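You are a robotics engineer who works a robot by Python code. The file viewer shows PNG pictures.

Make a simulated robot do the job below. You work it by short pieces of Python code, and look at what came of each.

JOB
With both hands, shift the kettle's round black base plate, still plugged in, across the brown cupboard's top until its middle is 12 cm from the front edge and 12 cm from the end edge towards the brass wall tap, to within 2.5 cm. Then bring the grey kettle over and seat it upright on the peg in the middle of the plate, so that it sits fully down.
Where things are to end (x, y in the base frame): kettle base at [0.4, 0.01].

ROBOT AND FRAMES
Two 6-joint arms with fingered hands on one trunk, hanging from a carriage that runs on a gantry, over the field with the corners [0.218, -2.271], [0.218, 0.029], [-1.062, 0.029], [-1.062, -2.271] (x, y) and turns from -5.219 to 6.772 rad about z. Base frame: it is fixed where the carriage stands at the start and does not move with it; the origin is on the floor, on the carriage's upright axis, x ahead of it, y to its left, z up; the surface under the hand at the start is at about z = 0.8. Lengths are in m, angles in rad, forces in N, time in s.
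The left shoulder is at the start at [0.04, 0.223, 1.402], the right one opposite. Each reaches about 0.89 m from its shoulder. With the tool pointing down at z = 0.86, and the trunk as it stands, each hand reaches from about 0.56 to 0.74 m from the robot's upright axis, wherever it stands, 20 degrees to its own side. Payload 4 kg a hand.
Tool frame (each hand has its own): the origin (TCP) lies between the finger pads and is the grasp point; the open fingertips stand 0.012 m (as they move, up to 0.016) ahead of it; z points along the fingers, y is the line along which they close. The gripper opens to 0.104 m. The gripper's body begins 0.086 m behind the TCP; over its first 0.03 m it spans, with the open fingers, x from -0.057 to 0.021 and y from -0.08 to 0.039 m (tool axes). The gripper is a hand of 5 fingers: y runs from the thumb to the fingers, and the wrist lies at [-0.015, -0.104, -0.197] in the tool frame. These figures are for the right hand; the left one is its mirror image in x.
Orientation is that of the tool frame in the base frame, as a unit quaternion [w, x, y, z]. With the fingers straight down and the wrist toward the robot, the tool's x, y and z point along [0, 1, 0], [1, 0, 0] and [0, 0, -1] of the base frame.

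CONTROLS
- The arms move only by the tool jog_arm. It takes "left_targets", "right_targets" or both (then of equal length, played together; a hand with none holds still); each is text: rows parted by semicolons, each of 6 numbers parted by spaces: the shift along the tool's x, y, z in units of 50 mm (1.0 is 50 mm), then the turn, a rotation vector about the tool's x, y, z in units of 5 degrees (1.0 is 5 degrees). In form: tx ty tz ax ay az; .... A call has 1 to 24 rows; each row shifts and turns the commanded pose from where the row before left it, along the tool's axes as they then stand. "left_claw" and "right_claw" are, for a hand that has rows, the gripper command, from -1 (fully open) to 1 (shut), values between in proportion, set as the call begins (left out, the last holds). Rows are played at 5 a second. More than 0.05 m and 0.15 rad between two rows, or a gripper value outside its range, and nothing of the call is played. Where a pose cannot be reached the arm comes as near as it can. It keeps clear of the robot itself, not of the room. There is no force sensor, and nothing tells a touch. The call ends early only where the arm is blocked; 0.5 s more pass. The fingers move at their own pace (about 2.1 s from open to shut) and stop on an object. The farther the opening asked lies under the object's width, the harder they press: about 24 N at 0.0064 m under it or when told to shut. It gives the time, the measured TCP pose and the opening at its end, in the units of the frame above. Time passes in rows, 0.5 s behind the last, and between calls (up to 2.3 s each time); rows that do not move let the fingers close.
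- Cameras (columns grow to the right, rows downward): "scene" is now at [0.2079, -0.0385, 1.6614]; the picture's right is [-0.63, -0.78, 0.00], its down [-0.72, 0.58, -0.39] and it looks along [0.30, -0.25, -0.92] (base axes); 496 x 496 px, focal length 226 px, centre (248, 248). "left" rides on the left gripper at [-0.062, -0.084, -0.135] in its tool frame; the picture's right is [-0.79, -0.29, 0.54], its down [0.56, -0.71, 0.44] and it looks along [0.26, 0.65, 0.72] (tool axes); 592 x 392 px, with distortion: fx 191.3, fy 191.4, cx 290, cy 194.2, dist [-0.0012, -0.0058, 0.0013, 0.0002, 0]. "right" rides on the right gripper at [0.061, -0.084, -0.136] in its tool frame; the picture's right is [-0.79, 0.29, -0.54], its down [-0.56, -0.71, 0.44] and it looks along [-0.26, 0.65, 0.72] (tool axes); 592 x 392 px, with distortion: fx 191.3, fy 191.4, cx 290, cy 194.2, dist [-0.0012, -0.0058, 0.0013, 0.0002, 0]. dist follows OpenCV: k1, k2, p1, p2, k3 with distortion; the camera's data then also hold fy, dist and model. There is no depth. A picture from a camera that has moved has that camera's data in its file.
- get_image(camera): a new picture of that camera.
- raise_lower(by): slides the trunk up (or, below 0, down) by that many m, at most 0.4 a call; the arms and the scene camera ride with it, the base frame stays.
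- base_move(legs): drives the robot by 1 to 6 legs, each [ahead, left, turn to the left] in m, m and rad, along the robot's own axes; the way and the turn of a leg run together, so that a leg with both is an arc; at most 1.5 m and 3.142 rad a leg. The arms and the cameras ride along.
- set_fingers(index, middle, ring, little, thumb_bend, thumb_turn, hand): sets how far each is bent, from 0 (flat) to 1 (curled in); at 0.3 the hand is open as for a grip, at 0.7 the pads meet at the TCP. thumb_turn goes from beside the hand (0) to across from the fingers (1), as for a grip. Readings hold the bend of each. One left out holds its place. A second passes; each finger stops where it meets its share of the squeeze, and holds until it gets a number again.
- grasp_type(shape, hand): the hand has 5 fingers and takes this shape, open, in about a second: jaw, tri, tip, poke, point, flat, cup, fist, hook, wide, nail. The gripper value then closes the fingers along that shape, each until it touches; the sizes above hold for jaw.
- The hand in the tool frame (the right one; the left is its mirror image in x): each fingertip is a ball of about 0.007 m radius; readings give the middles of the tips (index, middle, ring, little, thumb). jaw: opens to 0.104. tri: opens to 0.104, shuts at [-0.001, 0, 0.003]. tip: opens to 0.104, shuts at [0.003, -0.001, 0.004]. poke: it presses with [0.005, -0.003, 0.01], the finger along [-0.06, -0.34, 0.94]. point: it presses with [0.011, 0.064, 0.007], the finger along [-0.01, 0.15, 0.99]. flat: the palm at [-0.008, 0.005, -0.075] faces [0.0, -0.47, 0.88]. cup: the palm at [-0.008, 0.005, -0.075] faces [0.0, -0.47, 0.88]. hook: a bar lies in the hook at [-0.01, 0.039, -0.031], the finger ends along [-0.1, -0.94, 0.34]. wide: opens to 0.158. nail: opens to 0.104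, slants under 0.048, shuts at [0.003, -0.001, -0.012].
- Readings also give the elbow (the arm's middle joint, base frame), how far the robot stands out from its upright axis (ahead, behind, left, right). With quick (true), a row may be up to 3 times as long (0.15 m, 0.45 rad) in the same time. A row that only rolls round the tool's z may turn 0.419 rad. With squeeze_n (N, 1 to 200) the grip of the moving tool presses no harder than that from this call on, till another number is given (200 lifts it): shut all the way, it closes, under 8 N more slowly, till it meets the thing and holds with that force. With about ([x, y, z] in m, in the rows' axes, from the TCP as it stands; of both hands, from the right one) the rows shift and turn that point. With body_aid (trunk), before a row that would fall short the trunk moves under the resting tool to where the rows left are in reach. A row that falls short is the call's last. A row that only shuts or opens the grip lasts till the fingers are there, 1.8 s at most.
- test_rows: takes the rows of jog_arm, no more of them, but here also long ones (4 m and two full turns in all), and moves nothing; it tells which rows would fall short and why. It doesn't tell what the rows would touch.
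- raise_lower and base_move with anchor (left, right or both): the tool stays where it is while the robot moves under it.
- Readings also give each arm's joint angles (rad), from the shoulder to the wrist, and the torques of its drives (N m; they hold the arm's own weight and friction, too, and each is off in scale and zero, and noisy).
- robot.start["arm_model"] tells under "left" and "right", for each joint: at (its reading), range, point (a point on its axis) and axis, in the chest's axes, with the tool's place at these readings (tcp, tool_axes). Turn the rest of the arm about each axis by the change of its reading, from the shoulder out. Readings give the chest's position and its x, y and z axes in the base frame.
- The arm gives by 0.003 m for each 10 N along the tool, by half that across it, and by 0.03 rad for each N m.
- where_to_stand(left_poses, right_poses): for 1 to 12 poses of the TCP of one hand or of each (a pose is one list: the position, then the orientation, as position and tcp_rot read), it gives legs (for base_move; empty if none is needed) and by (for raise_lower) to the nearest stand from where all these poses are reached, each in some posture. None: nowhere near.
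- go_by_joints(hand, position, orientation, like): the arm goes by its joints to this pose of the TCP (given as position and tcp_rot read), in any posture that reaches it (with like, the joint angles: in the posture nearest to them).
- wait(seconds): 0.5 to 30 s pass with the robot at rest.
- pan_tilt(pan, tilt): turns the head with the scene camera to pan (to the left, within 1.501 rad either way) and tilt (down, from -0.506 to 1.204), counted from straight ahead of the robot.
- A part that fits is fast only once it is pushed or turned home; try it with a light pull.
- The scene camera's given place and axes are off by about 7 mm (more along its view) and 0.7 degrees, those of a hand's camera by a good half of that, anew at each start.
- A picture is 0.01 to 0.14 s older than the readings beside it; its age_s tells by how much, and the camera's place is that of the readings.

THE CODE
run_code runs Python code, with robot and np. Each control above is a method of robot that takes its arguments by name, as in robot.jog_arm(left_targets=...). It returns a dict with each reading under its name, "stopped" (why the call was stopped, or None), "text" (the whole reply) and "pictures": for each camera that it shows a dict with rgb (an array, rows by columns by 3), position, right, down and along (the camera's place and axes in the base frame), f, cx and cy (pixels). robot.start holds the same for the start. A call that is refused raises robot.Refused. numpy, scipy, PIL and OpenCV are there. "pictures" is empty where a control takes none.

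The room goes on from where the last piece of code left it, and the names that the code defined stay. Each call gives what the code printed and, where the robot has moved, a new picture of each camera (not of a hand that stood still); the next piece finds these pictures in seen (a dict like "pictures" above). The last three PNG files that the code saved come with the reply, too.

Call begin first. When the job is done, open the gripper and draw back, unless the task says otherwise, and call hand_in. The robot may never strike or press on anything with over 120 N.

Request:
begin()

```text
The code runs in /workdir/runs/start0.
t: 0.0
left_position: [0.5932, 0.4247, 1.0381]
left_tcp_rot: [0.001, 0.707, 0.707, -0.001]
left_grip_width: 0.1038
left_shape: jaw
left_bend: [0.3, 0.3, 0.3, 0.3, 0.3, 0.98]
left_fingertips: [[-0.0111, 0.0584, 0.0031], [0.0096, 0.0592, 0.0043], [0.0306, 0.0585, 0.0003], [0.0553, 0.055, -0.0179], [0.0006, -0.0586, 0.0022]]
left_joint angles: [0.424, 0.429, 0.0, 1.587, 0.428, -1.363, 0.007]
left_joint torques: [15.97, 7.14, -0.42, 7.54, -0.74, 0.84, -0.05]
left_elbow: [0.1957, 0.3665, 1.1286]
right_position: [0.4248, -0.3996, 1.0865]
right_tcp_rot: [0.0, 0.706, 0.708, 0.0]
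right_grip_width: 0.1034
right_shape: jaw
right_bend: [0.3, 0.3, 0.3, 0.3, 0.3, 0.98]
right_fingertips: [[0.0117, 0.0574, 0.0032], [-0.0105, 0.059, 0.0039], [-0.031, 0.0592, 0.0002], [-0.0553, 0.0552, -0.0174], [-0.0006, -0.0593, 0.002]]
right_joint angles: [-0.342, 1.222, 0.0, 2.311, 0.635, -1.058, 0.813]
right_joint torques: [7.05, 12.85, 0.02, 3.5, -1.18, 0.54, -0.07]
right_elbow: [0.0314, -0.5467, 1.2849]
trunk travel left (down, up): [-0.575, 0.225]
robot x, y, heading: [0.0021, -0.0026, 0.001]
stands out: [0.668, 0.094, 0.487, 0.626]
chest position: [0.0004, 0.0004, 1.4014]
chest axes: [[1.0, 0.0, 0.0], [0.0, 1.0, 0.0], [0.0, 0.0, 1.0]]
head pan, tilt: [-0.677, 1.169]
at 0 s; pictures: scene, right, left
```

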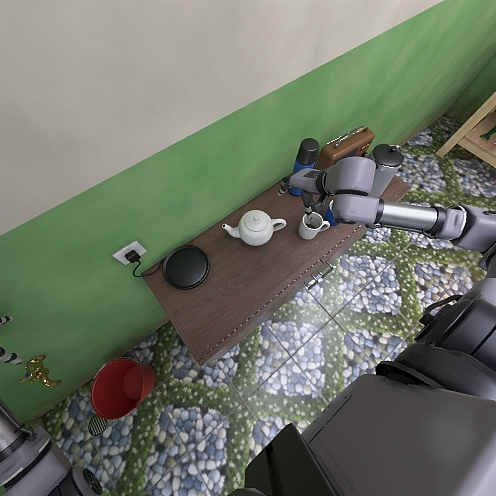

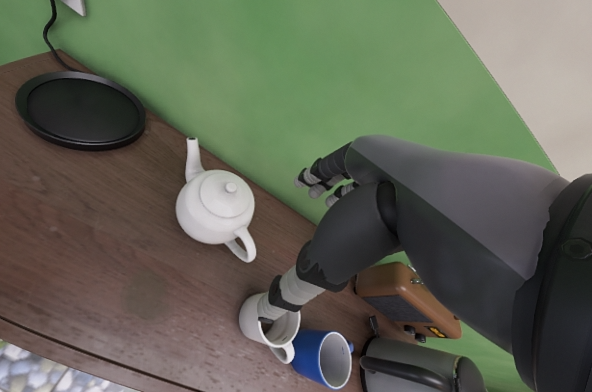

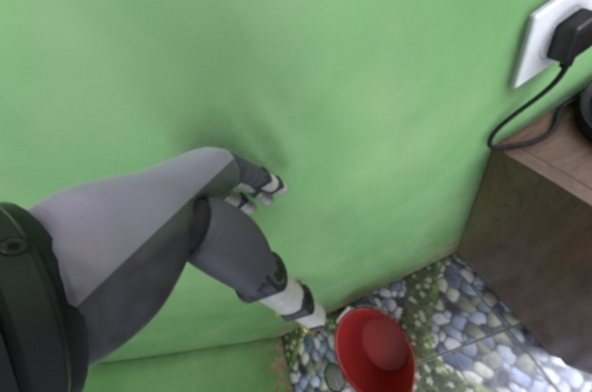

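```python
import cv2, json
from PIL import Image
s=robot.start
print(s.keys())
for k,v in s.items():
    if k not in('pictures','text'): print(k,v)
for c,p in s['pictures'].items():
    print(c,{k:v for k,v in p.items() if k!='rgb'})
def up(img,name,box=None,k=3):
    if box is not None: img=img[box[1]:box[3],box[0]:box[2]]
    Image.fromarray(cv2.resize(img,None,fx=k,fy=k,interpolation=cv2.INTER_CUBIC)).save(name)
up(s['pictures']['scene']['rgb'],'a.png',(100,100,440,400),4)
up(s['pictures']['right']['rgb'],'b.png',None,2.5)
```

```text
dict_keys(['stopped', 'text', 't', 'left_position', 'left_tcp_rot', 'left_grip_width', 'left_shape', 'left_bend', 'left_fingertips', 'left_joint angles', 'left_joint torques', 'left_elbow', 'right_position', 'right_tcp_rot', 'right_grip_width', 'right_shape', 'right_bend', 'right_fingertips', 'right_joint angles', 'right_joint torques', 'right_elbow', 'trunk travel left (down, up)', 'robot x, y, heading', 'stands out', 'chest position', 'chest axes', 'head pan, tilt', 'pictures', 'arm_model'])
stopped None
t 0.0
left_position [0.5932, 0.4247, 1.0381]
left_tcp_rot [0.001, 0.707, 0.707, -0.001]
left_grip_width 0.1038
left_shape jaw
left_bend [0.3, 0.3, 0.3, 0.3, 0.3, 0.98]
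left_fingertips [[-0.0111, 0.0584, 0.0031], [0.0096, 0.0592, 0.0043], [0.0306, 0.0585, 0.0003], [0.0553, 0.055, -0.0179], [0.0006, -0.0586, 0.0022]]
left_joint angles [0.424, 0.429, 0.0, 1.587, 0.428, -1.363, 0.007]
left_joint torques [15.97, 7.14, -0.42, 7.54, -0.74, 0.84, -0.05]
left_elbow [0.1957, 0.3665, 1.1286]
right_position [0.4248, -0.3996, 1.0865]
right_tcp_rot [0.0, 0.706, 0.708, 0.0]
right_grip_width 0.1034
right_shape jaw
right_bend [0.3, 0.3, 0.3, 0.3, 0.3, 0.98]
right_fingertips [[0.0117, 0.0574, 0.0032], [-0.0105, 0.059, 0.0039], [-0.031, 0.0592, 0.0002], [-0.0553, 0.0552, -0.0174], [-0.0006, -0.0593, 0.002]]
right_joint angles [-0.342, 1.222, 0.0, 2.311, 0.635, -1.058, 0.813]
right_joint torques [7.05, 12.85, 0.02, 3.5, -1.18, 0.54, -0.07]
right_elbow [0.0314, -0.5467, 1.2849]
trunk travel left (down, up) [-0.575, 0.225]
robot x, y, heading [0.0021, -0.0026, 0.001]
stands out [0.668, 0.094, 0.487, 0.626]
chest position [0.0004, 0.0004, 1.4014]
chest axes [[1.0, 0.0, 0.0], [0.0, 1.0, 0.0], [0.0, 0.0, 1.0]]
head pan, tilt [-0.677, 1.169]
arm_model {'left': {'at': [0.42377, 0.42987, 0.0, 1.58616, 0.42848, -1.36258, 0.00663], 'range': [[-1.15192, 2.96706], [-0.40143, 2.56563], [0.0, 0.0], [0.03491, 2.51327], [-2.86234, 2.86234], [-2.00713, 2.00713], [-3.00197, 3.00197]], 'point': [[0.04, 0.1524, 0.0], [0.04, 0.223, 0.0], [0.0786, 0.266, -0.0855], [0.1962, 0.3664, -0.2727], [0.2975, 0.3784, -0.2557], [0.488, 0.4396, -0.1664], [0.5211, 0.4396, -0.2103]], 'axis': [[0.0, -1.0, 0.0], [0.9115, 0.0, 0.4112], [0.0, 0.0, 0.0], [0.1713, -0.909, -0.3798], [-0.9057, 0.0064, -0.4238], [-0.0052, -1.0, -0.0039], [-0.602, 0.0, 0.7985]], 'slides': [False, False, False, False, False, False, False], 'tcp': [0.5925, 0.4246, -0.3637], 'tool_axes': [[0.0, 1.0, 0.0], [1.0, 0.0, 0.0002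], [0.0002, 0.0, -1.0]]}, 'right': {'at': [-0.34278, 1.22208, 0.0, 2.31116, 0.636, -1.05854, 0.81245], 'range': [[-1.15192, 2.96706], [-0.40143, 2.56563], [0.0, 0.0], [0.03491, 2.51327], [-2.86234, 2.86234], [-2.00713, 2.00713], [-3.00197, 3.00197]], 'point': [[0.04, -0.1523, 0.0], [0.04, -0.223, 0.0], [0.0281, -0.32, -0.0332], [0.029, -0.5464, -0.1209], [0.122, -0.5048, -0.138], [0.3207, -0.4146, -0.1173], [0.3538, -0.4145, -0.1612]], 'axis': [[0.0, -1.0, 0.0], [-0.9418, 0.0, 0.3361], [0.0, 0.0, 0.0], [0.3159, -0.3417, 0.8851], [0.7728, 0.6339, -0.0311], [0.5811, -0.687, 0.4363], [0.6013, 0.0011, -0.799]], 'slides': [False, False, False, False, False, False, False], 'tcp': [0.425, -0.3994, -0.3146], 'tool_axes': [[-0.0014, 1.0, 0.0003], [1.0, 0.0014, -0.0007], [-0.0007, 0.0003, -1.0]]}}
scene {'position': array([ 0.2079, -0.0385,  1.6614]), 'right': array([-0.6267, -0.7793,  0.    ]), 'down': array([-0.7172,  0.5768, -0.3912]), 'along': array([ 0.3048, -0.2452, -0.9203]), 'f': 226.3, 'cx': 248.0, 'cy': 248.0, 'age_s': 0.034}
right {'position': array([ 0.3412, -0.339 ,  1.2222]), 'right': array([ 0.2897, -0.7888,  0.5421]), 'down': array([-0.7051, -0.5589, -0.4364]), 'along': array([ 0.6472, -0.2558, -0.718 ]), 'f': 191.3, 'cx': 290.0, 'cy': 194.2, 'fy': 191.4, 'dist': array([-0.0012, -0.0058,  0.0013,  0.0002,  0.    ]), 'model': 'radial', 'age_s': 0.025}
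left {'position': array([0.5088, 0.362 , 1.1747]), 'right': array([-0.2881, -0.7891, -0.5426]), 'down': array([-0.7055,  0.558 , -0.4371]), 'along': array([ 0.6476,  0.2568, -0.7174]), 'f': 191.3, 'cx': 290.0, 'cy': 194.2, 'fy': 191.4, 'dist': array([-0.0012, -0.0058,  0.0013,  0.0002,  0.    ]), 'model': 'radial', 'age_s': 0.048}
at 0 s; pictures: a.png, b.png
```

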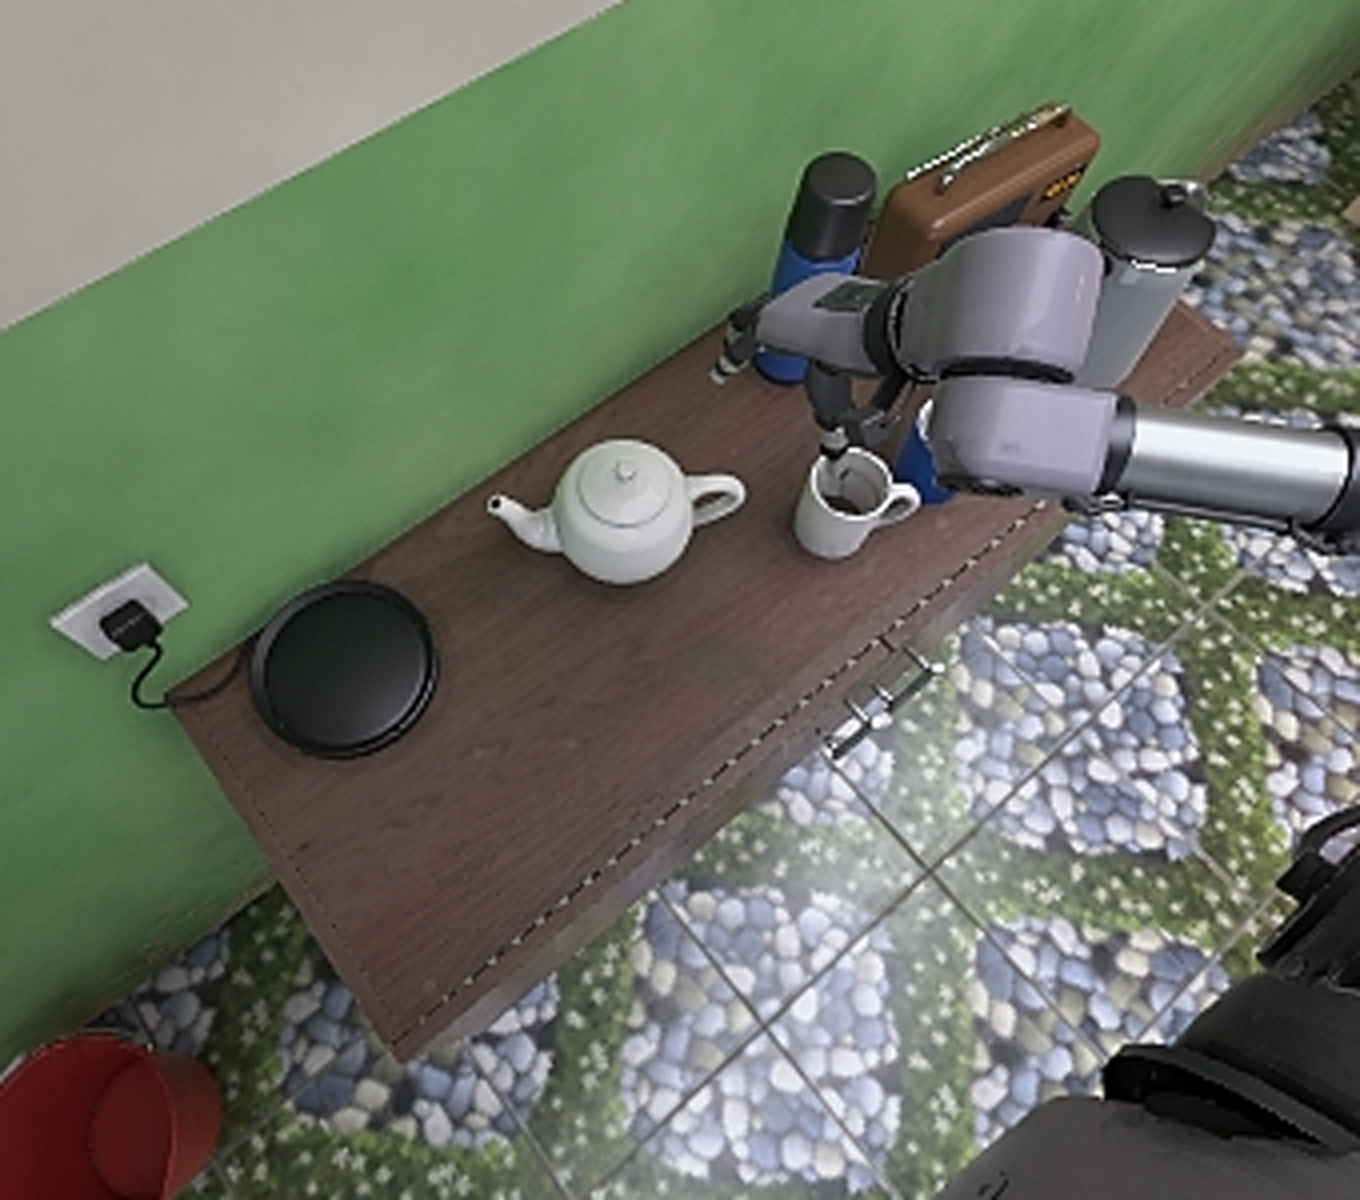

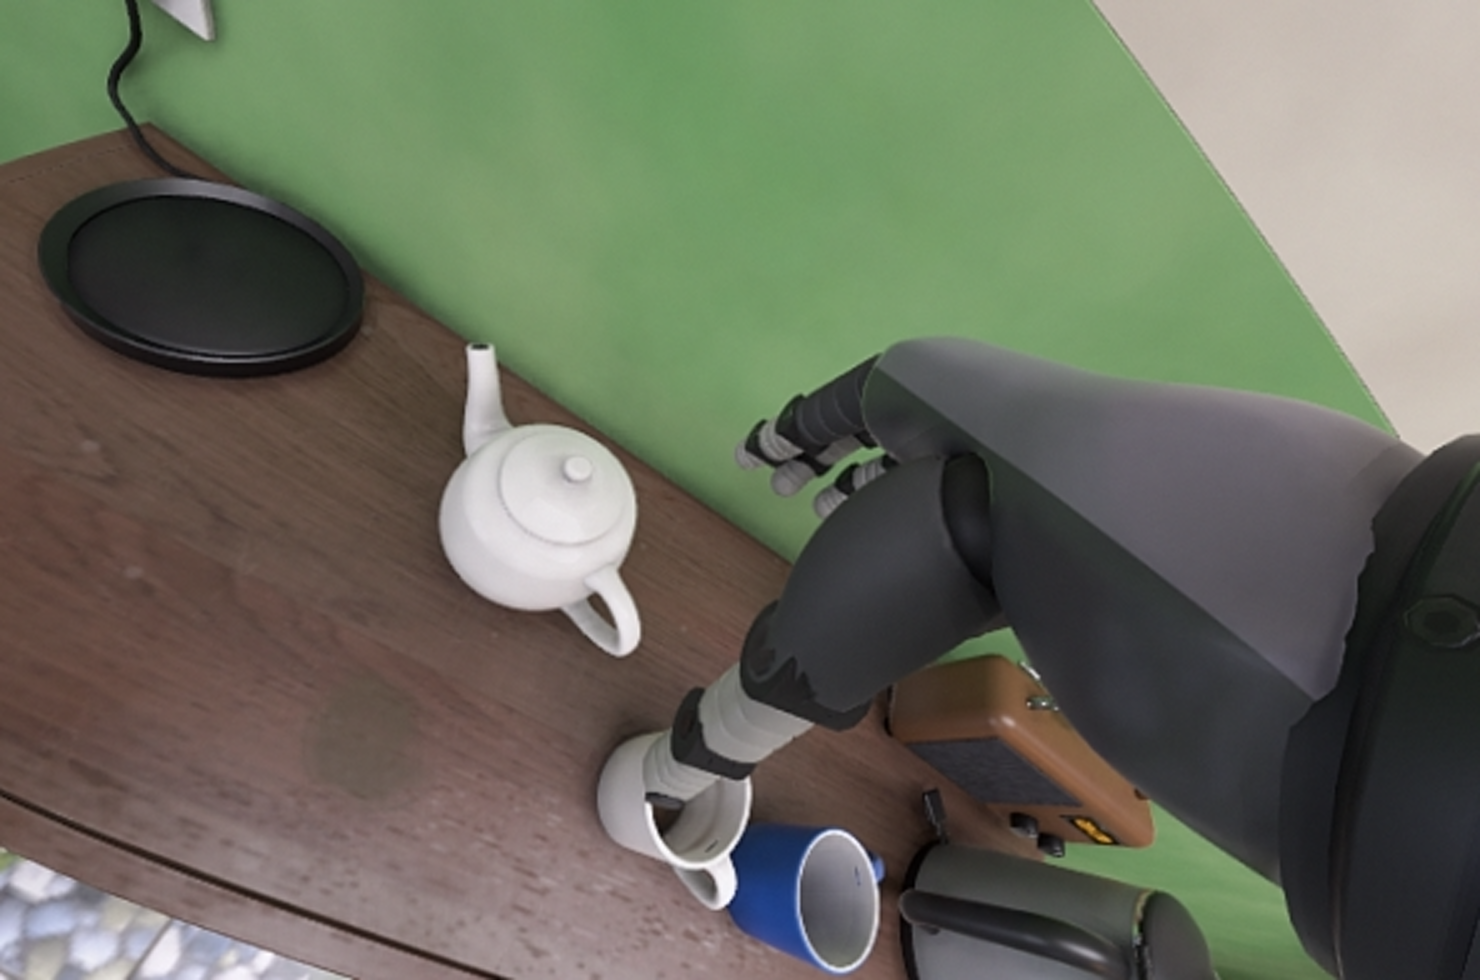

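```python
from scipy.spatial.transform import Rotation as Rot
def ray(p,u,v):
    if 'dist' in p and p.get('dist') is not None:
        K=np.array([[p['f'],0,p['cx']],[0,p.get('fy',p['f']),p['cy']],[0,0,1.]])
        x,y=cv2.undistortPoints(np.array([[[u,v]]],float),K,np.array(p['dist'],float))[0,0]
    else:
        x,y=(u-p['cx'])/p['f'],(v-p['cy'])/p['f']
    d=np.array(p['along'])+x*np.array(p['right'])+y*np.array(p['down'])
    return np.array(p['position'],float),d/np.linalg.norm(d)
def onz(p,u,v,z):
    o,d=ray(p,u,v); return o+d*(z-o[2])/d[2]
def tri(*obs):
    A=np.zeros((3,3));b=np.zeros(3);rs=[]
    for p,u,v in obs:
        o,d=ray(p,u,v);M=np.eye(3)-np.outer(d,d);A+=M;b+=M@o;rs.append((o,M))
    X=np.linalg.solve(A,b)
    return X,[round(float(np.linalg.norm(M@(X-o))),4) for o,M in rs]
def proj(p,X):
    X=np.atleast_2d(np.array(X,float))-np.array(p['position'])
    c=np.stack([X@p['right'],X@p['down'],X@p['along']],1)
    x=c[:,0]/c[:,2];y=c[:,1]/c[:,2]
    if 'dist' in p and p.get('dist') is not None:
        k1,k2,p1,p2,k3=p['dist'];r2=x*x+y*y;f=1+k1*r2+k2*r2**2+k3*r2**3
        x,y=x*f+2*p1*x*y+p2*(r2+2*x*x),y*f+p1*(r2+2*y*y)+2*p2*x*y
    return np.stack([p['cx']+p['f']*x,p['cy']+p.get('fy',p['f'])*y],1)
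def gam(img,g=0.5): return (255*(img/255.)**g).astype(np.uint8)
def zoom(p,name,box=None,k=4,g=1.0,pts=None,grid=20):
    img=p['rgb']; 
    if box is None: box=(0,0,img.shape[1],img.shape[0])
    box=[int(b) for b in box]
    box[0]=max(0,box[0]);box[1]=max(0,box[1])
    im=gam(img[box[1]:box[3],box[0]:box[2]],g)
    im=np.ascontiguousarray(cv2.resize(im,None,fx=k,fy=k,interpolation=cv2.INTER_CUBIC))
    T=lambda u,v:(int(round((u-box[0]+.5)*k-.5)),int(round((v-box[1]+.5)*k-.5)))
    if grid:
        for u in range((box[0]//grid+1)*grid,box[2],grid):
            x=T(u,0)[0];cv2.line(im,(x,0),(x,8),(255,255,0),1);cv2.putText(im,str(u),(x-12,20),0,0.4,(255,255,0),1)
        for v in range((box[1]//grid+1)*grid,box[3],grid):
            y=T(0,v)[1];cv2.line(im,(0,y),(8,y),(255,255,0),1);cv2.putText(im,str(v),(10,y+4),0,0.4,(255,255,0),1)
    if pts is not None:
        for u,v in proj(p,pts):
            if abs(u)<5000 and abs(v)<5000: cv2.circle(im,T(u,v),1,(255,0,0),-1)
    Image.fromarray(im).save(name)
np.set_printoptions(precision=4,suppress=True)
P0=s['pictures'];S=P0['scene'];R=P0['right'];L=P0['left']
print('back left corner',tri((S,100+166/4-.4,100+695/4-.4),(R,149/2.5-.3,123/2.5-.3),(L,492,149)))
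print('knob',tri((S,100+625/4-.4,100+467/4-.4),(R,577/2.5-.3,468/2.5-.3)))
for n,(u,v) in dict(bl=(166,695),fl=(402,1063),fr=(1245,352),plate=(343,665)).items():
    print(n,onz(S,100+u/4-.4,100+v/4-.4,0.8))
zoom(S,'a.png',(120,225,230,305),10,0.5)
zoom(R,'b.png',(0,40,170,170),7,0.5)
```

```text
back left corner (array([0.6753, 0.131 , 0.7969]), [0.0014, 0.0051, 0.0048])
knob (array([ 0.5302, -0.3347,  0.9377]), [0.0018, 0.0018])
bl [0.6729 0.1291 0.8   ]
fl [0.2582 0.1294 0.8   ]
fr [ 0.2557 -1.052   0.8   ]
plate [ 0.5898 -0.024   0.8   ]
at 0 s; pictures: a.png, b.png
```

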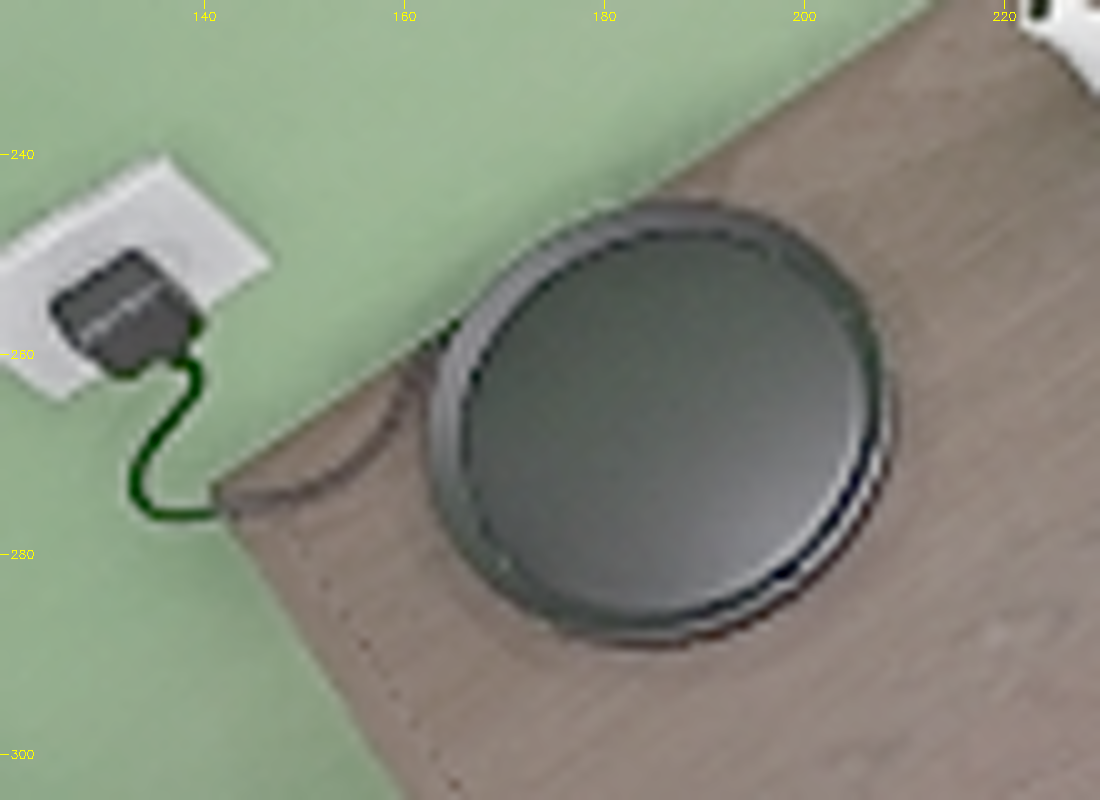

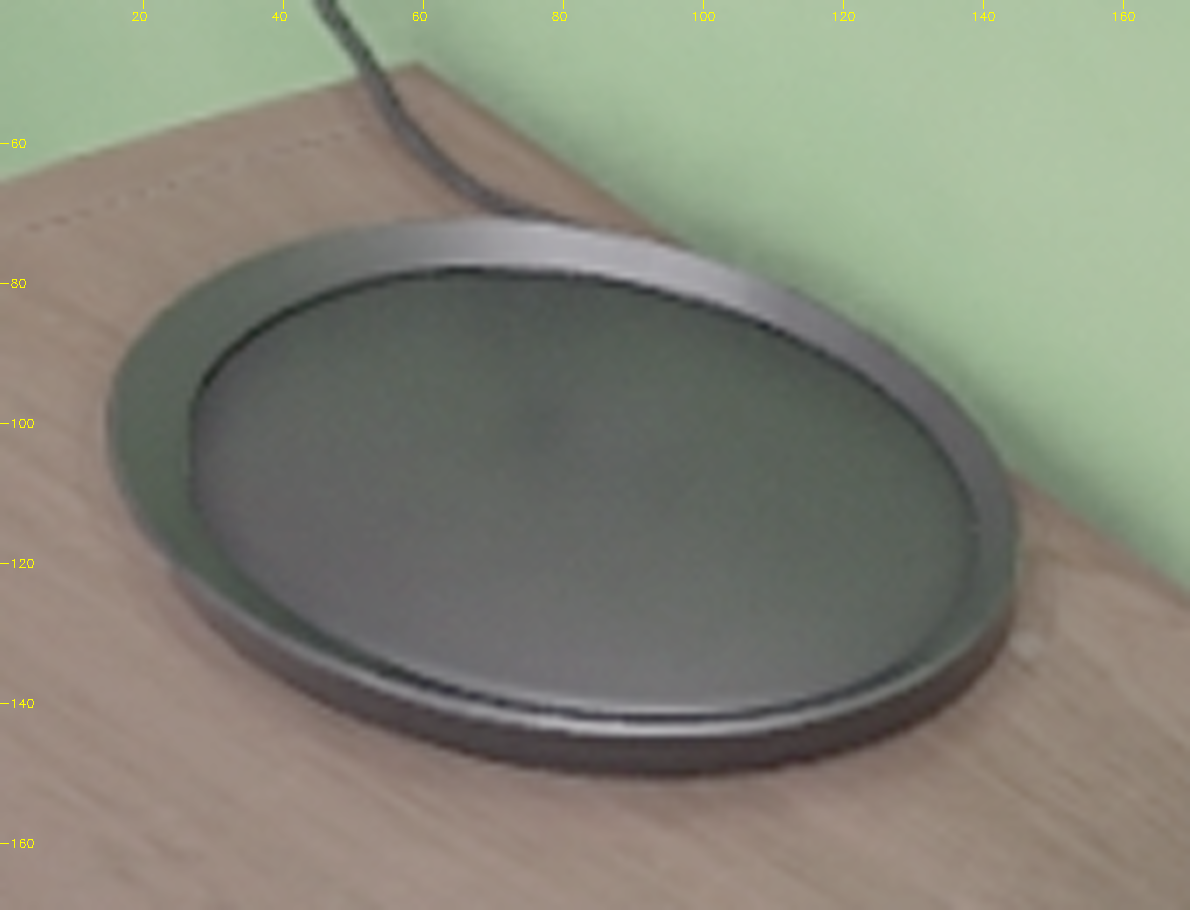

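```python
from scipy.optimize import least_squares
def z2(box,k,pts): return [(box[0]+(x+.5)/k-.5,box[1]+(y+.5)/k-.5) for x,y in pts]
sp=z2((120,225),10,[(425,430),(455,335),(530,245),(660,198),(780,218),(860,300),(888,410),(850,525),(760,605),(660,632),(560,620),(470,550)])
rp=z2((0,40),7,[(106,420),(160,320),(300,240),(480,213),(700,245),(880,345),(990,455),(1019,540),(990,630),(880,700),(680,735),(450,705),(280,635),(160,550)])
def fitcircle(obs,x0):
    def res(x):
        r=[]
        for p,pts in obs:
            for u,v in pts:
                X=onz(p,u,v,x[2]); r.append(np.hypot(X[0]-x[0],X[1]-x[1])-x[3])
        return r
    o=least_squares(res,x0); return o.x,np.std(o.fun)
print(fitcircle([(S,sp),(R,rp)],[.58,-.02,.82,.09]))
for p,pts in ((S,sp),(R,rp)):
    X=np.array([onz(p,u,v,0.825) for u,v in pts]);o=least_squares(lambda x:np.hypot(X[:,0]-x[0],X[:,1]-x[1])-x[2],[.58,0,.09]);print(o.x)
r=robot.pan_tilt(pan=0,tilt=1.2);print(r['text']); 
A=robot.get_image(camera='scene')['pictures']['scene'];zoom(A,'a.png',None,2.5,0.8,grid=40)
r=robot.pan_tilt(pan=-1.2,tilt=0.9)
B=robot.get_image(camera='scene')['pictures']['scene'];zoom(B,'b.png',None,2.5,0.8,grid=40)
```

```text
(array([ 0.5834, -0.027 ,  0.8232,  0.0903]), np.float64(0.00224575847921852))
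[ 0.5804 -0.0263  0.0893]
[ 0.5841 -0.029   0.0906]
t: 1.4
left_position: [0.5932, 0.4247, 1.0381]
left_tcp_rot: [0.001, 0.707, 0.707, -0.001]
left_grip_width: 0.1038
left_shape: jaw
left_bend: [0.3, 0.3, 0.3, 0.3, 0.3, 0.98]
left_fingertips: [[-0.0111, 0.0584, 0.0031], [0.0096, 0.0592, 0.0043], [0.0306, 0.0585, 0.0003], [0.0553, 0.055, -0.0179], [0.0006, -0.0586, 0.0022]]
left_joint angles: [0.424, 0.429, 0.0, 1.587, 0.428, -1.363, 0.007]
left_joint torques: [15.98, 7.49, -0.47, 7.61, -0.76, 0.86, -0.06]
left_elbow: [0.1957, 0.3665, 1.1286]
right_position: [0.4248, -0.3996, 1.0865]
right_tcp_rot: [0.0, 0.706, 0.708, 0.0]
right_grip_width: 0.1034
right_shape: jaw
right_bend: [0.3, 0.3, 0.3, 0.3, 0.3, 0.98]
right_fingertips: [[0.0117, 0.0574, 0.0032], [-0.0105, 0.059, 0.0039], [-0.031, 0.0592, 0.0002], [-0.0553, 0.0552, -0.0174], [-0.0006, -0.0593, 0.002]]
right_joint angles: [-0.342, 1.222, 0.0, 2.311, 0.635, -1.058, 0.813]
right_joint torques: [7.08, 12.6, -0.07, 3.51, -1.19, 0.54, -0.08]
right_elbow: [0.0314, -0.5467, 1.2849]
trunk travel left (down, up): [-0.575, 0.225]
robot x, y, heading: [0.0021, -0.0026, 0.001]
stands out: [0.668, 0.094, 0.487, 0.626]
chest position: [0.0004, 0.0004, 1.4014]
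chest axes: [[1.0, 0.0, 0.0], [0.0, 1.0, 0.0], [0.0, 0.0, 1.0]]
head pan, tilt: [0.002, 1.201]
at 3 s; pictures: scene, a.png, b.png
```

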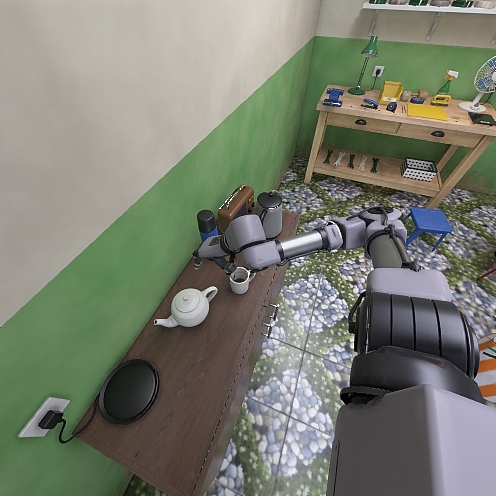

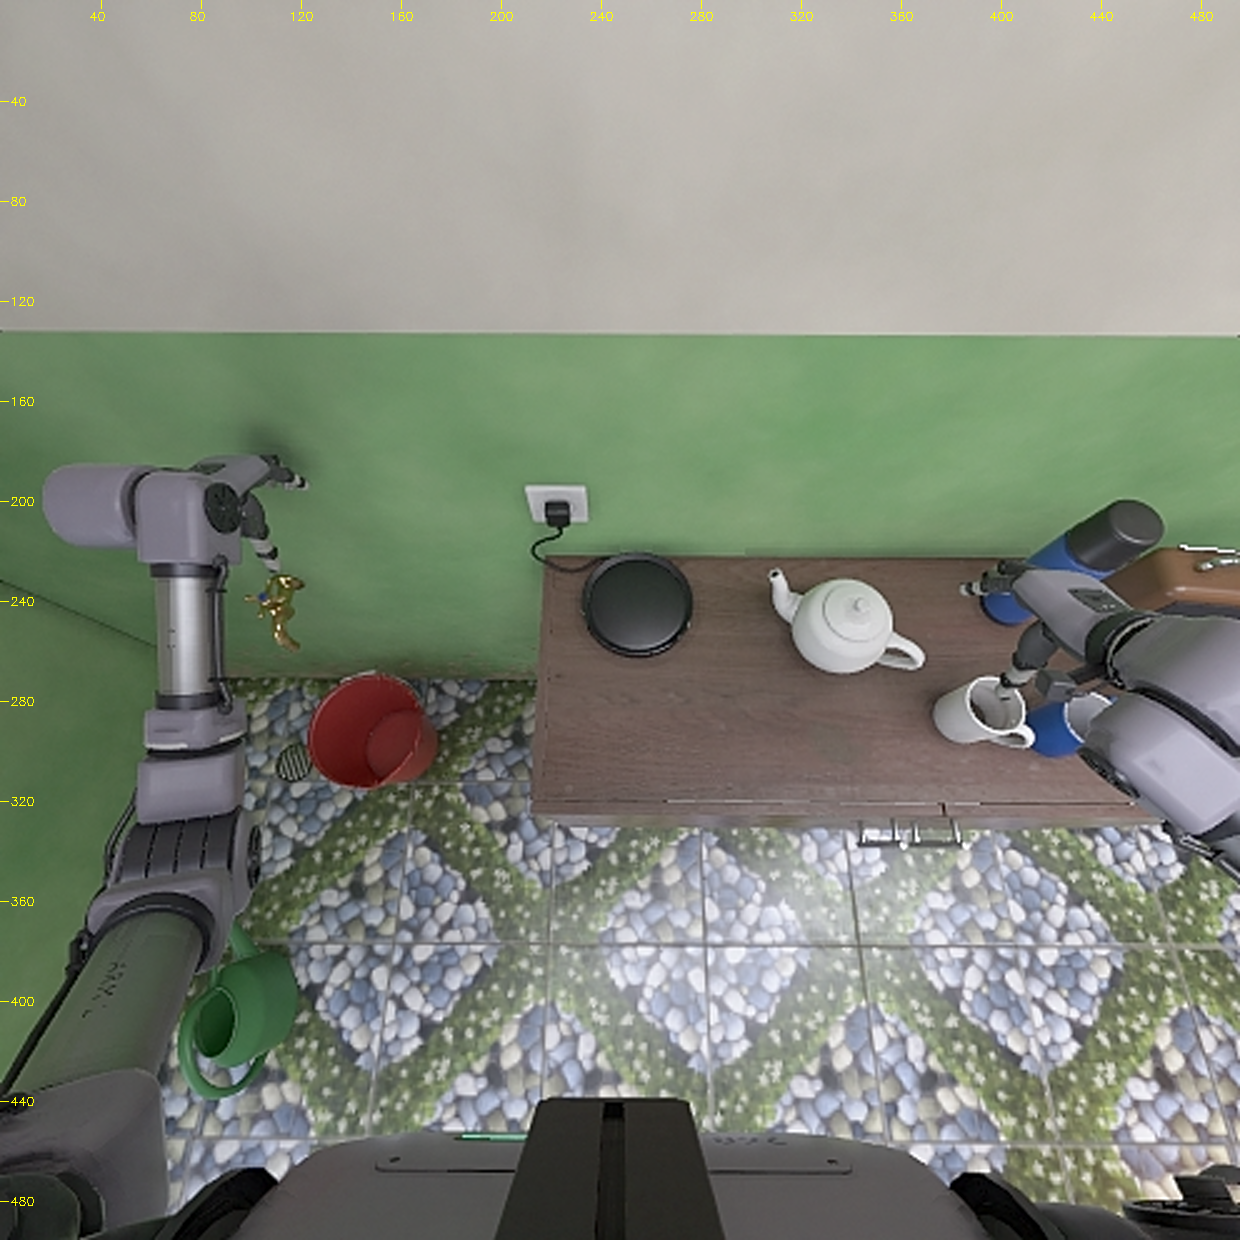

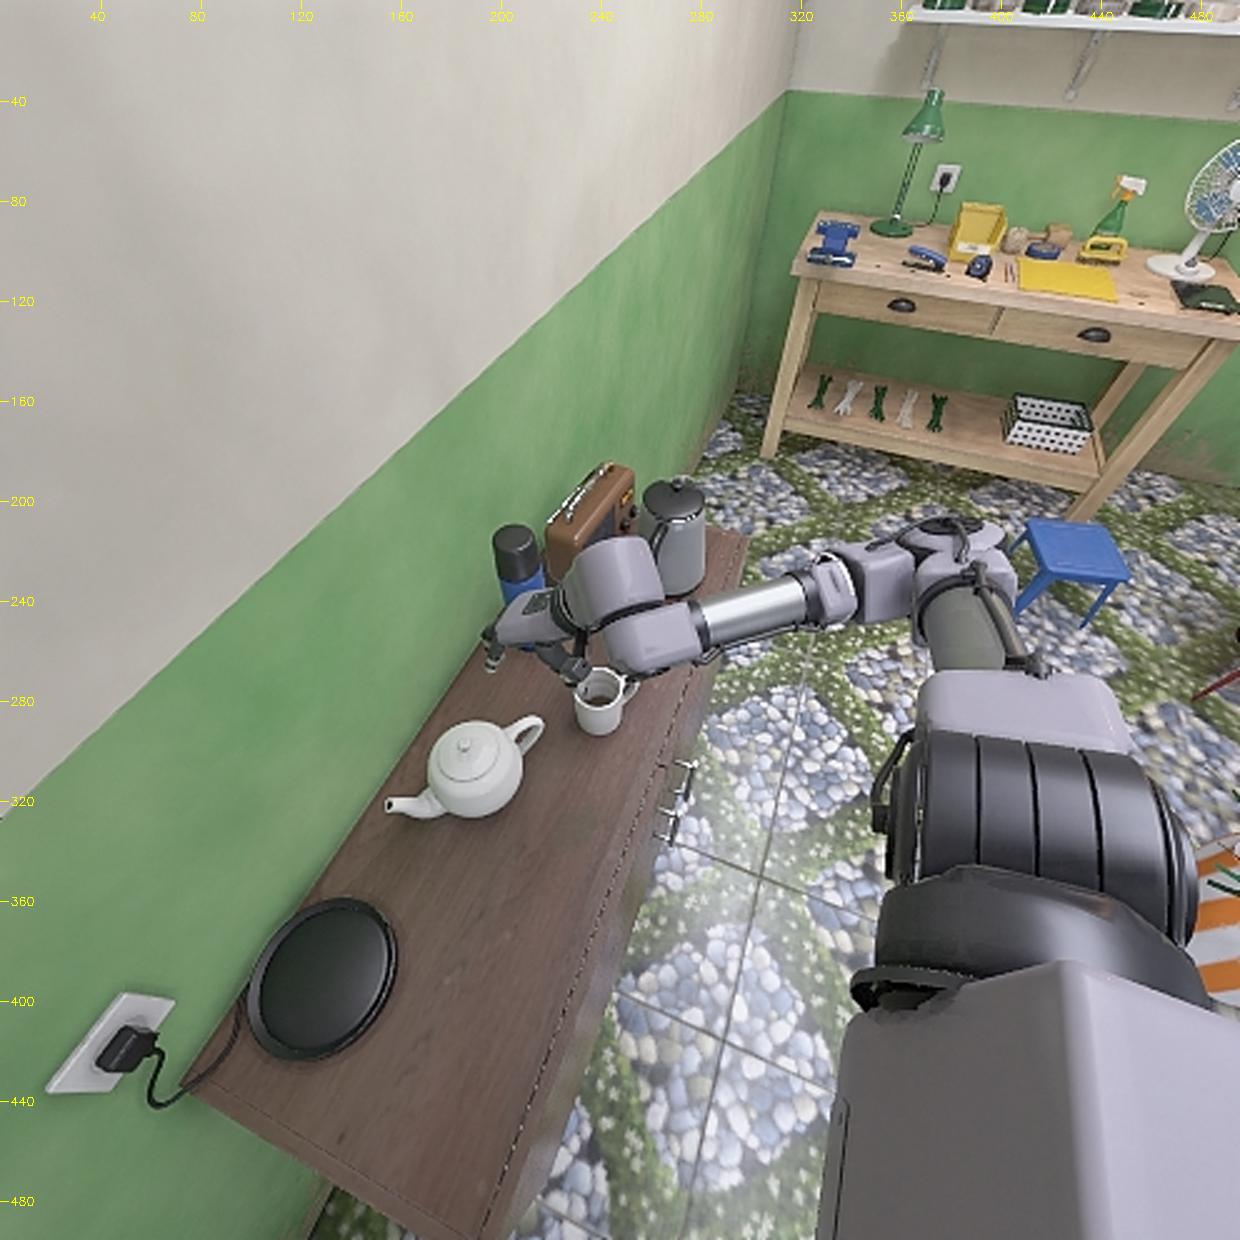

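```python
AM=s['arm_model']
def q2R(q): return Rot.from_quat([q[1],q[2],q[3],q[0]]).as_matrix()
def R2q(M):
    x,y,z,w=Rot.from_matrix(M).as_quat(); return [float(w),float(x),float(y),float(z)]
def rv(v): return Rot.from_rotvec(v).as_matrix()
def Rz(d): return rv([0,0,np.radians(d)])
def Ry(d): return rv([0,np.radians(d),0])
def Rx(d): return rv([np.radians(d),0,0])
DOWN=np.array([[0,1,0],[1,0,0],[0,0,-1.]]).T
def fk(h,q,full=False):
    m=AM[h];Rm=np.eye(3);t=np.zeros(3);pts=[];axs=[]
    for i in range(7):
        a=np.array(m['axis'][i]);p=np.array(m['point'][i])
        pts.append(Rm@p+t);axs.append(Rm@a)
        if np.linalg.norm(a)<.5: continue
        Ri=rv(a/np.linalg.norm(a)*(q[i]-m['at'][i]));ti=p-Ri@p
        t=Rm@ti+t;Rm=Rm@Ri
    P=Rm@np.array(m['tcp'])+t;T=Rm@np.array(m['tool_axes']).T
    return (P,T,np.array(pts),np.array(axs)) if full else (P,T)
IDX=[0,1,3,4,5,6]
def ik(h,P,T,q0,chest=(0,0,1.4014),yaw=0):
    C=rv([0,0,yaw]);Pc=C.T@(np.array(P)-np.array(chest));Tc=C.T@T
    rg=np.array(AM[h]['range'])[IDX]
    def f(x):
        q=np.zeros(7);q[IDX]=x;p,t=fk(h,q)
        return np.r_[p-Pc,0.3*Rot.from_matrix(t@Tc.T).as_rotvec()]
    o=least_squares(f,np.clip(np.array(q0)[IDX],rg[:,0]+1e-3,rg[:,1]-1e-3),bounds=(rg[:,0],rg[:,1]))
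    q=np.zeros(7);q[IDX]=o.x
    return q,float(np.linalg.norm(o.fun))
st=dict(r)
def upd(r):
    global st
    st.update({k:v for k,v in r.items() if k!='pictures'}); return r
def pose(h): return np.array(st[h+'_position']),q2R(st[h+'_tcp_rot'])
def show(hs=('left','right')):
    print('t',st['t'],'stopped',st['stopped'],'base',st['robot x, y, heading'],'chest',st['chest position'])
    for h in hs: print(h,st[h+'_position'],st[h+'_tcp_rot'],'w',st[h+'_grip_width'],'q',st[h+'_joint angles'],'\n   tau',st[h+'_joint torques'],'bend',st[h+'_bend'])
def mkrows(P0,T0,way,n_each):
    rows=[];P,T=P0,T0
    for (P1,T1),n in zip(way,n_each):
        Pa,Ta=P,T;w=Rot.from_matrix(Ta.T@T1).as_rotvec()
        for i in range(1,n+1):
            Pn=Pa+(np.array(P1)-Pa)*i/n;Tn=Ta@rv(w*i/n)
            rows.append(np.r_[T.T@(Pn-P)/0.05,np.degrees(Rot.from_matrix(T.T@Tn).as_rotvec())/5]);P,T=Pn,Tn
    return rows
def txt(rows): return '; '.join(' '.join('%.5f'%x for x in r) for r in rows)
def nrows(P0,T0,P1,T1,step,astep):
    return max(1,int(np.ceil(max(np.linalg.norm(np.array(P1)-P0)/step,np.linalg.norm(Rot.from_matrix(T0.T@T1).as_rotvec())/astep))))
cmd={}
def go(left=None,right=None,step=0.025,astep=0.08,test=False,fromcmd=False,**kw):
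    tg={h:v for h,v in (('left',left),('right',right)) if v is not None}
    p0={h:(cmd[h] if fromcmd and h in cmd else pose(h)) for h in tg}
    tg={h:(np.array(v[0],float),p0[h][1] if v[1] is None else v[1]) for h,v in tg.items()}
    n=max(nrows(*p0[h],*tg[h],step,astep) for h in tg)
    if test: n=min(n,24)
    rows={h:mkrows(*p0[h],[tg[h]],[n]) for h in tg}
    if test:
        return robot.test_rows(**{h+'_targets':txt(rows[h]) for h in tg})['text']
    for i in range(0,n,24):
        r=upd(robot.jog_arm(**{h+'_targets':txt(rows[h][i:i+24]) for h in tg},**kw))
        if r['stopped']: print('STOPPED',r['stopped']);break
    for h in tg: cmd[h]=tg[h]
    return r
for h,sg in (('left',1),('right',-1)):
  for ch in [(0,0,1.40),(-0.05,0,1.40),(-0.05,0,1.3),(-0.1,0,1.3),(-.1,0,1.25)]:
    for x,y in ((0.583,-0.027),(0.4,0.01)):
        q,e=ik(h,[x,y+sg*0.1,0.812],DOWN,st[h+'_joint angles'],ch)
        pts=fk(h,q,True)[2]+ch
        print(h,ch,x,q.round(2),round(e,4),'elbow',pts[3].round(2))
```

```text
left (0, 0, 1.4) 0.583 [ 0.36 -0.35  0.    0.9  -0.56 -0.67  0.35] 0.0 elbow [0.18 0.1  1.11]
left (0, 0, 1.4) 0.4 [-0.21 -0.4   0.    1.62 -0.34 -0.76 -0.05] 0.0185 elbow [0.   0.09 1.08]
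left (-0.05, 0, 1.4) 0.583 [ 0.59 -0.31  0.    0.52 -0.62 -0.55  0.53] 0.0 elbow [0.2  0.12 1.14]
left (-0.05, 0, 1.4) 0.4 [-0.08 -0.4   0.    1.49 -0.42 -0.77  0.04] 0.0041 elbow [-0.01  0.09  1.08]
left (-0.05, 0, 1.3) 0.583 [ 0.48 -0.38  0.    1.05 -0.48 -0.93  0.24] 0.0 elbow [0.17 0.09 1.03]
left (-0.05, 0, 1.3) 0.4 [-0.05 -0.4   0.    1.81 -0.27 -1.12 -0.12] 0.0373 elbow [0.01 0.09 0.98]
left (-0.1, 0, 1.3) 0.583 [ 0.69 -0.33  0.    0.71 -0.46 -0.81  0.35] 0.0 elbow [0.17 0.11 1.07]
left (-0.1, 0, 1.3) 0.4 [ 0.08 -0.4   0.    1.65 -0.34 -1.09 -0.05] 0.0214 elbow [-0.    0.09  0.99]
left (-0.1, 0, 1.25) 0.583 [ 0.67 -0.36  0.    0.9  -0.43 -0.98  0.26] 0.0 elbow [0.16 0.1  1.02]
left (-0.1, 0, 1.25) 0.4 [ 0.13 -0.4   0.    1.77 -0.31 -1.26 -0.09] 0.0337 elbow [0.01 0.09 0.94]
right (0, 0, 1.4) 0.583 [ 0.33 -0.27  0.    1.   -0.39 -0.72  0.22] 0.0 elbow [ 0.18 -0.13  1.1 ]
right (0, 0, 1.4) 0.4 [-0.2  -0.4   0.    1.59 -0.31 -0.75 -0.06] 0.0331 elbow [ 0.01 -0.09  1.08]
right (-0.05, 0, 1.4) 0.583 [ 0.54 -0.23  0.    0.67 -0.42 -0.6   0.33] 0.0 elbow [ 0.19 -0.14  1.13]
right (-0.05, 0, 1.4) 0.4 [-0.06 -0.4   0.    1.45 -0.41 -0.76  0.04] 0.0186 elbow [ 0.   -0.09  1.08]
right (-0.05, 0, 1.3) 0.583 [ 0.46 -0.29  0.    1.14 -0.35 -0.98  0.14] 0.0 elbow [ 0.16 -0.12  1.02]
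right (-0.05, 0, 1.3) 0.4 [-0.03 -0.4   0.    1.78 -0.25 -1.12 -0.12] 0.0521 elbow [ 0.01 -0.09  0.98]
right (-0.1, 0, 1.3) 0.583 [ 0.65 -0.25  0.    0.82 -0.33 -0.86  0.22] 0.0 elbow [ 0.17 -0.14  1.05]
right (-0.1, 0, 1.3) 0.4 [ 0.1  -0.4   0.    1.62 -0.32 -1.09 -0.04] 0.036 elbow [ 0.   -0.09  0.99]
right (-0.1, 0, 1.25) 0.583 [ 0.65 -0.27  0.    1.   -0.32 -1.03  0.17] 0.0 elbow [ 0.16 -0.13  1.  ]
right (-0.1, 0, 1.25) 0.4 [ 0.15 -0.4   0.    1.74 -0.29 -1.26 -0.08] 0.0485 elbow [ 0.02 -0.09  0.94]
at 3 s; pictures: none, as the robot has not moved
```

```python
f25=lambda x,y:((x+.5)/2.5-.5,(y+.5)/2.5-.5)
print('spout',tri((A,*f25(775,574)),(B,*f25(389,804)),(R,*f25(481,346))))
print('plug end',tri((A,*f25(558,528)),(B,*f25(158,1048)),(L,566,66)))
print('cord bend',tri((A,*f25(533,550)),(L,490,143)))
for x,y in ((548,557),(532,814),(536,802),(900,803),(570,571),(590,566)): print(x,y,onz(A,*f25(x,y),0.8))
print('wall line', [onz(A,*f25(x,y),0.0) for x,y in ((250,679),(500,680))])
def okpath(h,poses,ch,yaw=0):
    q=st[h+'_joint angles'];worst=0;mm=9
    for P,T in poses:
        q,e=ik(h,P,T,q,ch,yaw);worst=max(worst,e)
        rg=np.array(AM[h]['range'])[IDX];mm=min(mm,np.min(np.minimum(q[IDX]-rg[:,0],rg[:,1]-q[IDX])))
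    return round(worst,4),round(mm,2)
for lean in (0,10,15):
  for ch in [(-0.05,0.0,1.40),(-0.05,0.02,1.40),(-0.02,0.02,1.42),(-0.08,0.02,1.36),(-0.06,0.02,1.38)]:
    out=[]
    for h,sg in (('left',1),('right',-1)):
        ps=[([0.583,-0.027+sg*0.1,0.814],Rx(-sg*(lean if h=='left' else 0))@DOWN),([0.4,0.01+sg*0.1,0.814],Rx(-sg*lean)@DOWN)]
        out.append(okpath(h,ps,ch))
    print(lean,ch,out)
print(Rx(-10)@DOWN)
```

```text
spout (array([ 0.5875, -0.2263,  0.9134]), [0.0059, 0.0024, 0.0044])
plug end (array([0.6529, 0.0909, 0.9248]), [0.0036, 0.0035, 0.0002])
cord bend (array([0.6671, 0.1461, 0.8269]), [0.0006, 0.0006])
548 557 [0.6675 0.1245 0.8   ]
532 814 [0.253  0.1278 0.8   ]
536 802 [0.2695 0.1229 0.8   ]
900 803 [ 0.2688 -0.4043  0.8   ]
570 571 [0.6411 0.0862 0.8   ]
590 566 [0.6505 0.0526 0.8   ]
wall line [array([0.6705, 1.122 , 0.    ]), array([0.6684, 0.3656, 0.    ])]
0 (-0.05, 0.0, 1.4) [(0.0049, np.float64(0.0)), (0.0194, np.float64(0.0))]
0 (-0.05, 0.02, 1.4) [(0.0194, np.float64(0.0)), (0.005, np.float64(0.0))]
0 (-0.02, 0.02, 1.42) [(0.0201, np.float64(0.0)), (0.0057, np.float64(0.0))]
0 (-0.08, 0.02, 1.36) [(0.0246, np.float64(0.0)), (0.0102, np.float64(0.0))]
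0 (-0.06, 0.02, 1.38) [(0.024, np.float64(0.0)), (0.0096, np.float64(0.0))]
10 (-0.05, 0.0, 1.4) [(0.0, np.float64(0.06)), (0.0, np.float64(0.01))]
10 (-0.05, 0.02, 1.4) [(0.0, np.float64(0.01)), (0.0, np.float64(0.06))]
10 (-0.02, 0.02, 1.42) [(0.0, np.float64(0.01)), (0.0, np.float64(0.06))]
10 (-0.08, 0.02, 1.36) [(0.001, np.float64(0.0)), (0.0, np.float64(0.05))]
10 (-0.06, 0.02, 1.38) [(0.0004, np.float64(0.0)), (0.0, np.float64(0.05))]
15 (-0.05, 0.0, 1.4) [(0.0, np.float64(0.11)), (0.0, np.float64(0.06))]
15 (-0.05, 0.02, 1.4) [(0.0, np.float64(0.06)), (0.0, np.float64(0.11))]
15 (-0.02, 0.02, 1.42) [(0.0, np.float64(0.05)), (0.0, np.float64(0.1))]
15 (-0.08, 0.02, 1.36) [(0.0, np.float64(0.04)), (0.0, np.float64(0.09))]
15 (-0.06, 0.02, 1.38) [(0.0, np.float64(0.04)), (0.0, np.float64(0.09))]
[[ 0.      1.      0.    ]
 [ 0.9848  0.     -0.1736]
 [-0.1736  0.     -0.9848]]
at 3 s; pictures: none, as the robot has not moved
```

```python
r=upd(robot.base_move(legs=[[-0.035,0.012,0]]));show()
r=upd(robot.pan_tilt(pan=0,tilt=1.2))
r=upd(robot.grasp_type(shape='tip',hand='left'));r=upd(robot.grasp_type(shape='tip',hand='right'))
print(st['left_fingertips'],st['right_fingertips'],st['right_bend'],st['right_grip_width'])
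TL=Rx(-8)@DOWN;TR=Rx(4)@DOWN
print(go(left=([0.50,0.13,0.98],TL),right=([0.50,-0.16,1.0],TR),test=True))
```

```text
t 4.4 stopped None base [-0.0338, 0.0108, 0.003] chest [-0.0349, 0.0129, 1.4026]
left [0.5566, 0.4366, 1.0379] [0.001, 0.707, 0.707, -0.001] w 0.1038 q [0.424, 0.429, 0.0, 1.587, 0.428, -1.363, 0.007] 
   tau [15.92, 6.91, -0.54, 7.54, -0.73, 0.84, -0.07] bend [0.3, 0.3, 0.3, 0.3, 0.3, 0.98]
right [0.39, -0.3867, 1.0883] [0.0, 0.706, 0.708, 0.0] w 0.1036 q [-0.342, 1.222, 0.0, 2.311, 0.635, -1.058, 0.812] 
   tau [7.25, 13.32, 0.07, 3.43, -1.2, 0.54, -0.06] bend [0.3, 0.3, 0.3, 0.3, 0.3, 0.98]
[[-0.0109, 0.0575, 0.0029], [0.0096, -0.0039, -0.0475], [0.0258, -0.007, -0.0552], [0.0416, -0.0092, -0.0611], [-0.0001, -0.0598, 0.0023]] [[0.0107, 0.0565, 0.0028], [-0.01, -0.0033, -0.0453], [-0.0257, -0.0075, -0.0495], [-0.0421, -0.0106, -0.0562], [-0.0006, -0.0593, 0.002]] [0.32, 0.92, 0.91, 0.92, 0.3, 0.98] 0.099
left hand would fall short: row 11, 12, 13 (row 11: the arm would meet the robot's body; short by 0.025 m and 0.017 rad; no clear posture reaches the last pose from here; it does with the tool turned by [-0.262, 0.0, 0.0] rad about the base axes; with body_aid the robot looks for a place from which the rows are in reach)
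right hand would fall short: row 12, 13 (row 12: the arm would meet the robot's body; short by 0.019 m and 0.0 rad; the last pose is in reach with the trunk moved by 0.2 m; with body_aid the robot looks for a place from which the rows are in reach)
left fingertips at the last pose, as now bent (base frame): [[0.557, 0.119, 0.978], [0.496, 0.147, 1.025], [0.493, 0.164, 1.03], [0.49, 0.18, 1.035], [0.44, 0.13, 0.977]]
right fingertips at the last pose, as now bent (base frame): [[0.557, -0.149, 0.997], [0.497, -0.174, 1.043], [0.493, -0.19, 1.046], [0.49, -0.206, 1.053], [0.441, -0.16, 0.997]]
at 8 s; pictures: scene, right, left
```

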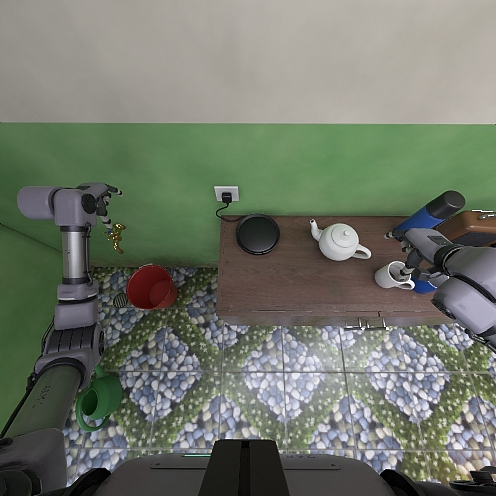

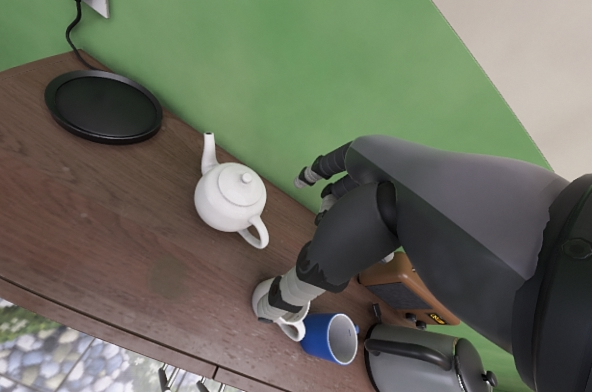

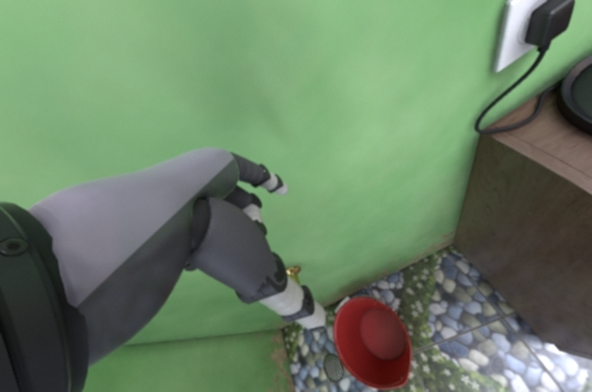

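```python
def tpath(h,way):
    P0_,T0_=pose(h)
    rows=mkrows(P0_,T0_,way,[1]*len(way))
    return robot.test_rows(**{h+'_targets':txt(rows)})['text'].split('\n')[0]
for h,sg in (('left',1),('right',-1)):
    for lean in (0,10,20,30):
      for yaw in (0,15):
        T=Rz(-sg*yaw)@Rx(-sg*lean)@DOWN
        way=[([0.58,sg*0.3,0.95],T)]+[([0.583-0.183*a,-0.027+0.037*a+sg*0.1,0.814],T) for a in np.linspace(0,1,7)]
        print(h,lean,yaw,tpath(h,way)[:130])
```

```text
left 0 0 left hand would fall short: row 2, 3, 4, 5, 6, 7, 8 (row 2: the arm would meet the robot's body; short by 0.106 m and 0.0 rad; no 
left 0 15 left hand would fall short: row 2, 3, 4, 5, 6, 7, 8 (row 2: the arm would meet the robot's body; short by 0.051 m and 0.0 rad; the
left 10 0 left hand would fall short: row 2, 3, 4, 5, 6, 7, 8 (row 2: the arm would meet the robot's body; short by 0.05 m and 0.0 rad; the 
left 10 15 left hand would fall short: row 3, 4, 5, 6, 7, 8 (row 3: the arm would meet the robot's body; short by 0.014 m and 0.0 rad; anothe
left 20 0 left hand would fall short: row 3, 4, 5, 6, 7, 8 (row 3: the arm would meet the robot's body; short by 0.021 m and 0.0 rad; the la
left 20 15 left hand would fall short: row 5, 6, 7, 8 (row 5: the arm would meet the robot's body; short by 0.023 m and 0.0 rad; another post
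left 30 0 every row is in reach
left 30 15 every row is in reach
right 0 0 right hand would fall short: row 3, 4, 5, 6, 7, 8 (row 3: the arm would meet the robot's body; short by 0.02 m and 0.0 rad; the la
right 0 15 right hand would fall short: row 4, 5, 6, 7, 8 (row 4: the arm would meet the robot's body; short by 0.03 m and 0.0 rad; the last 
right 10 0 right hand would fall short: row 4, 5, 6, 7, 8 (row 4: the arm would meet the robot's body; short by 0.026 m and 0.0 rad; the last
right 10 15 right hand would fall short: row 6, 7, 8 (row 6: the arm would meet the robot's body; short by 0.028 m and 0.0 rad; another postur
right 20 0 right hand would fall short: row 6, 7, 8 (row 6: the arm would meet the robot's body; short by 0.011 m and 0.0 rad; the last pose 
right 20 15 every row is in reach
right 30 0 every row is in reach
right 30 15 every row is in reach
at 8 s; pictures: scene
```

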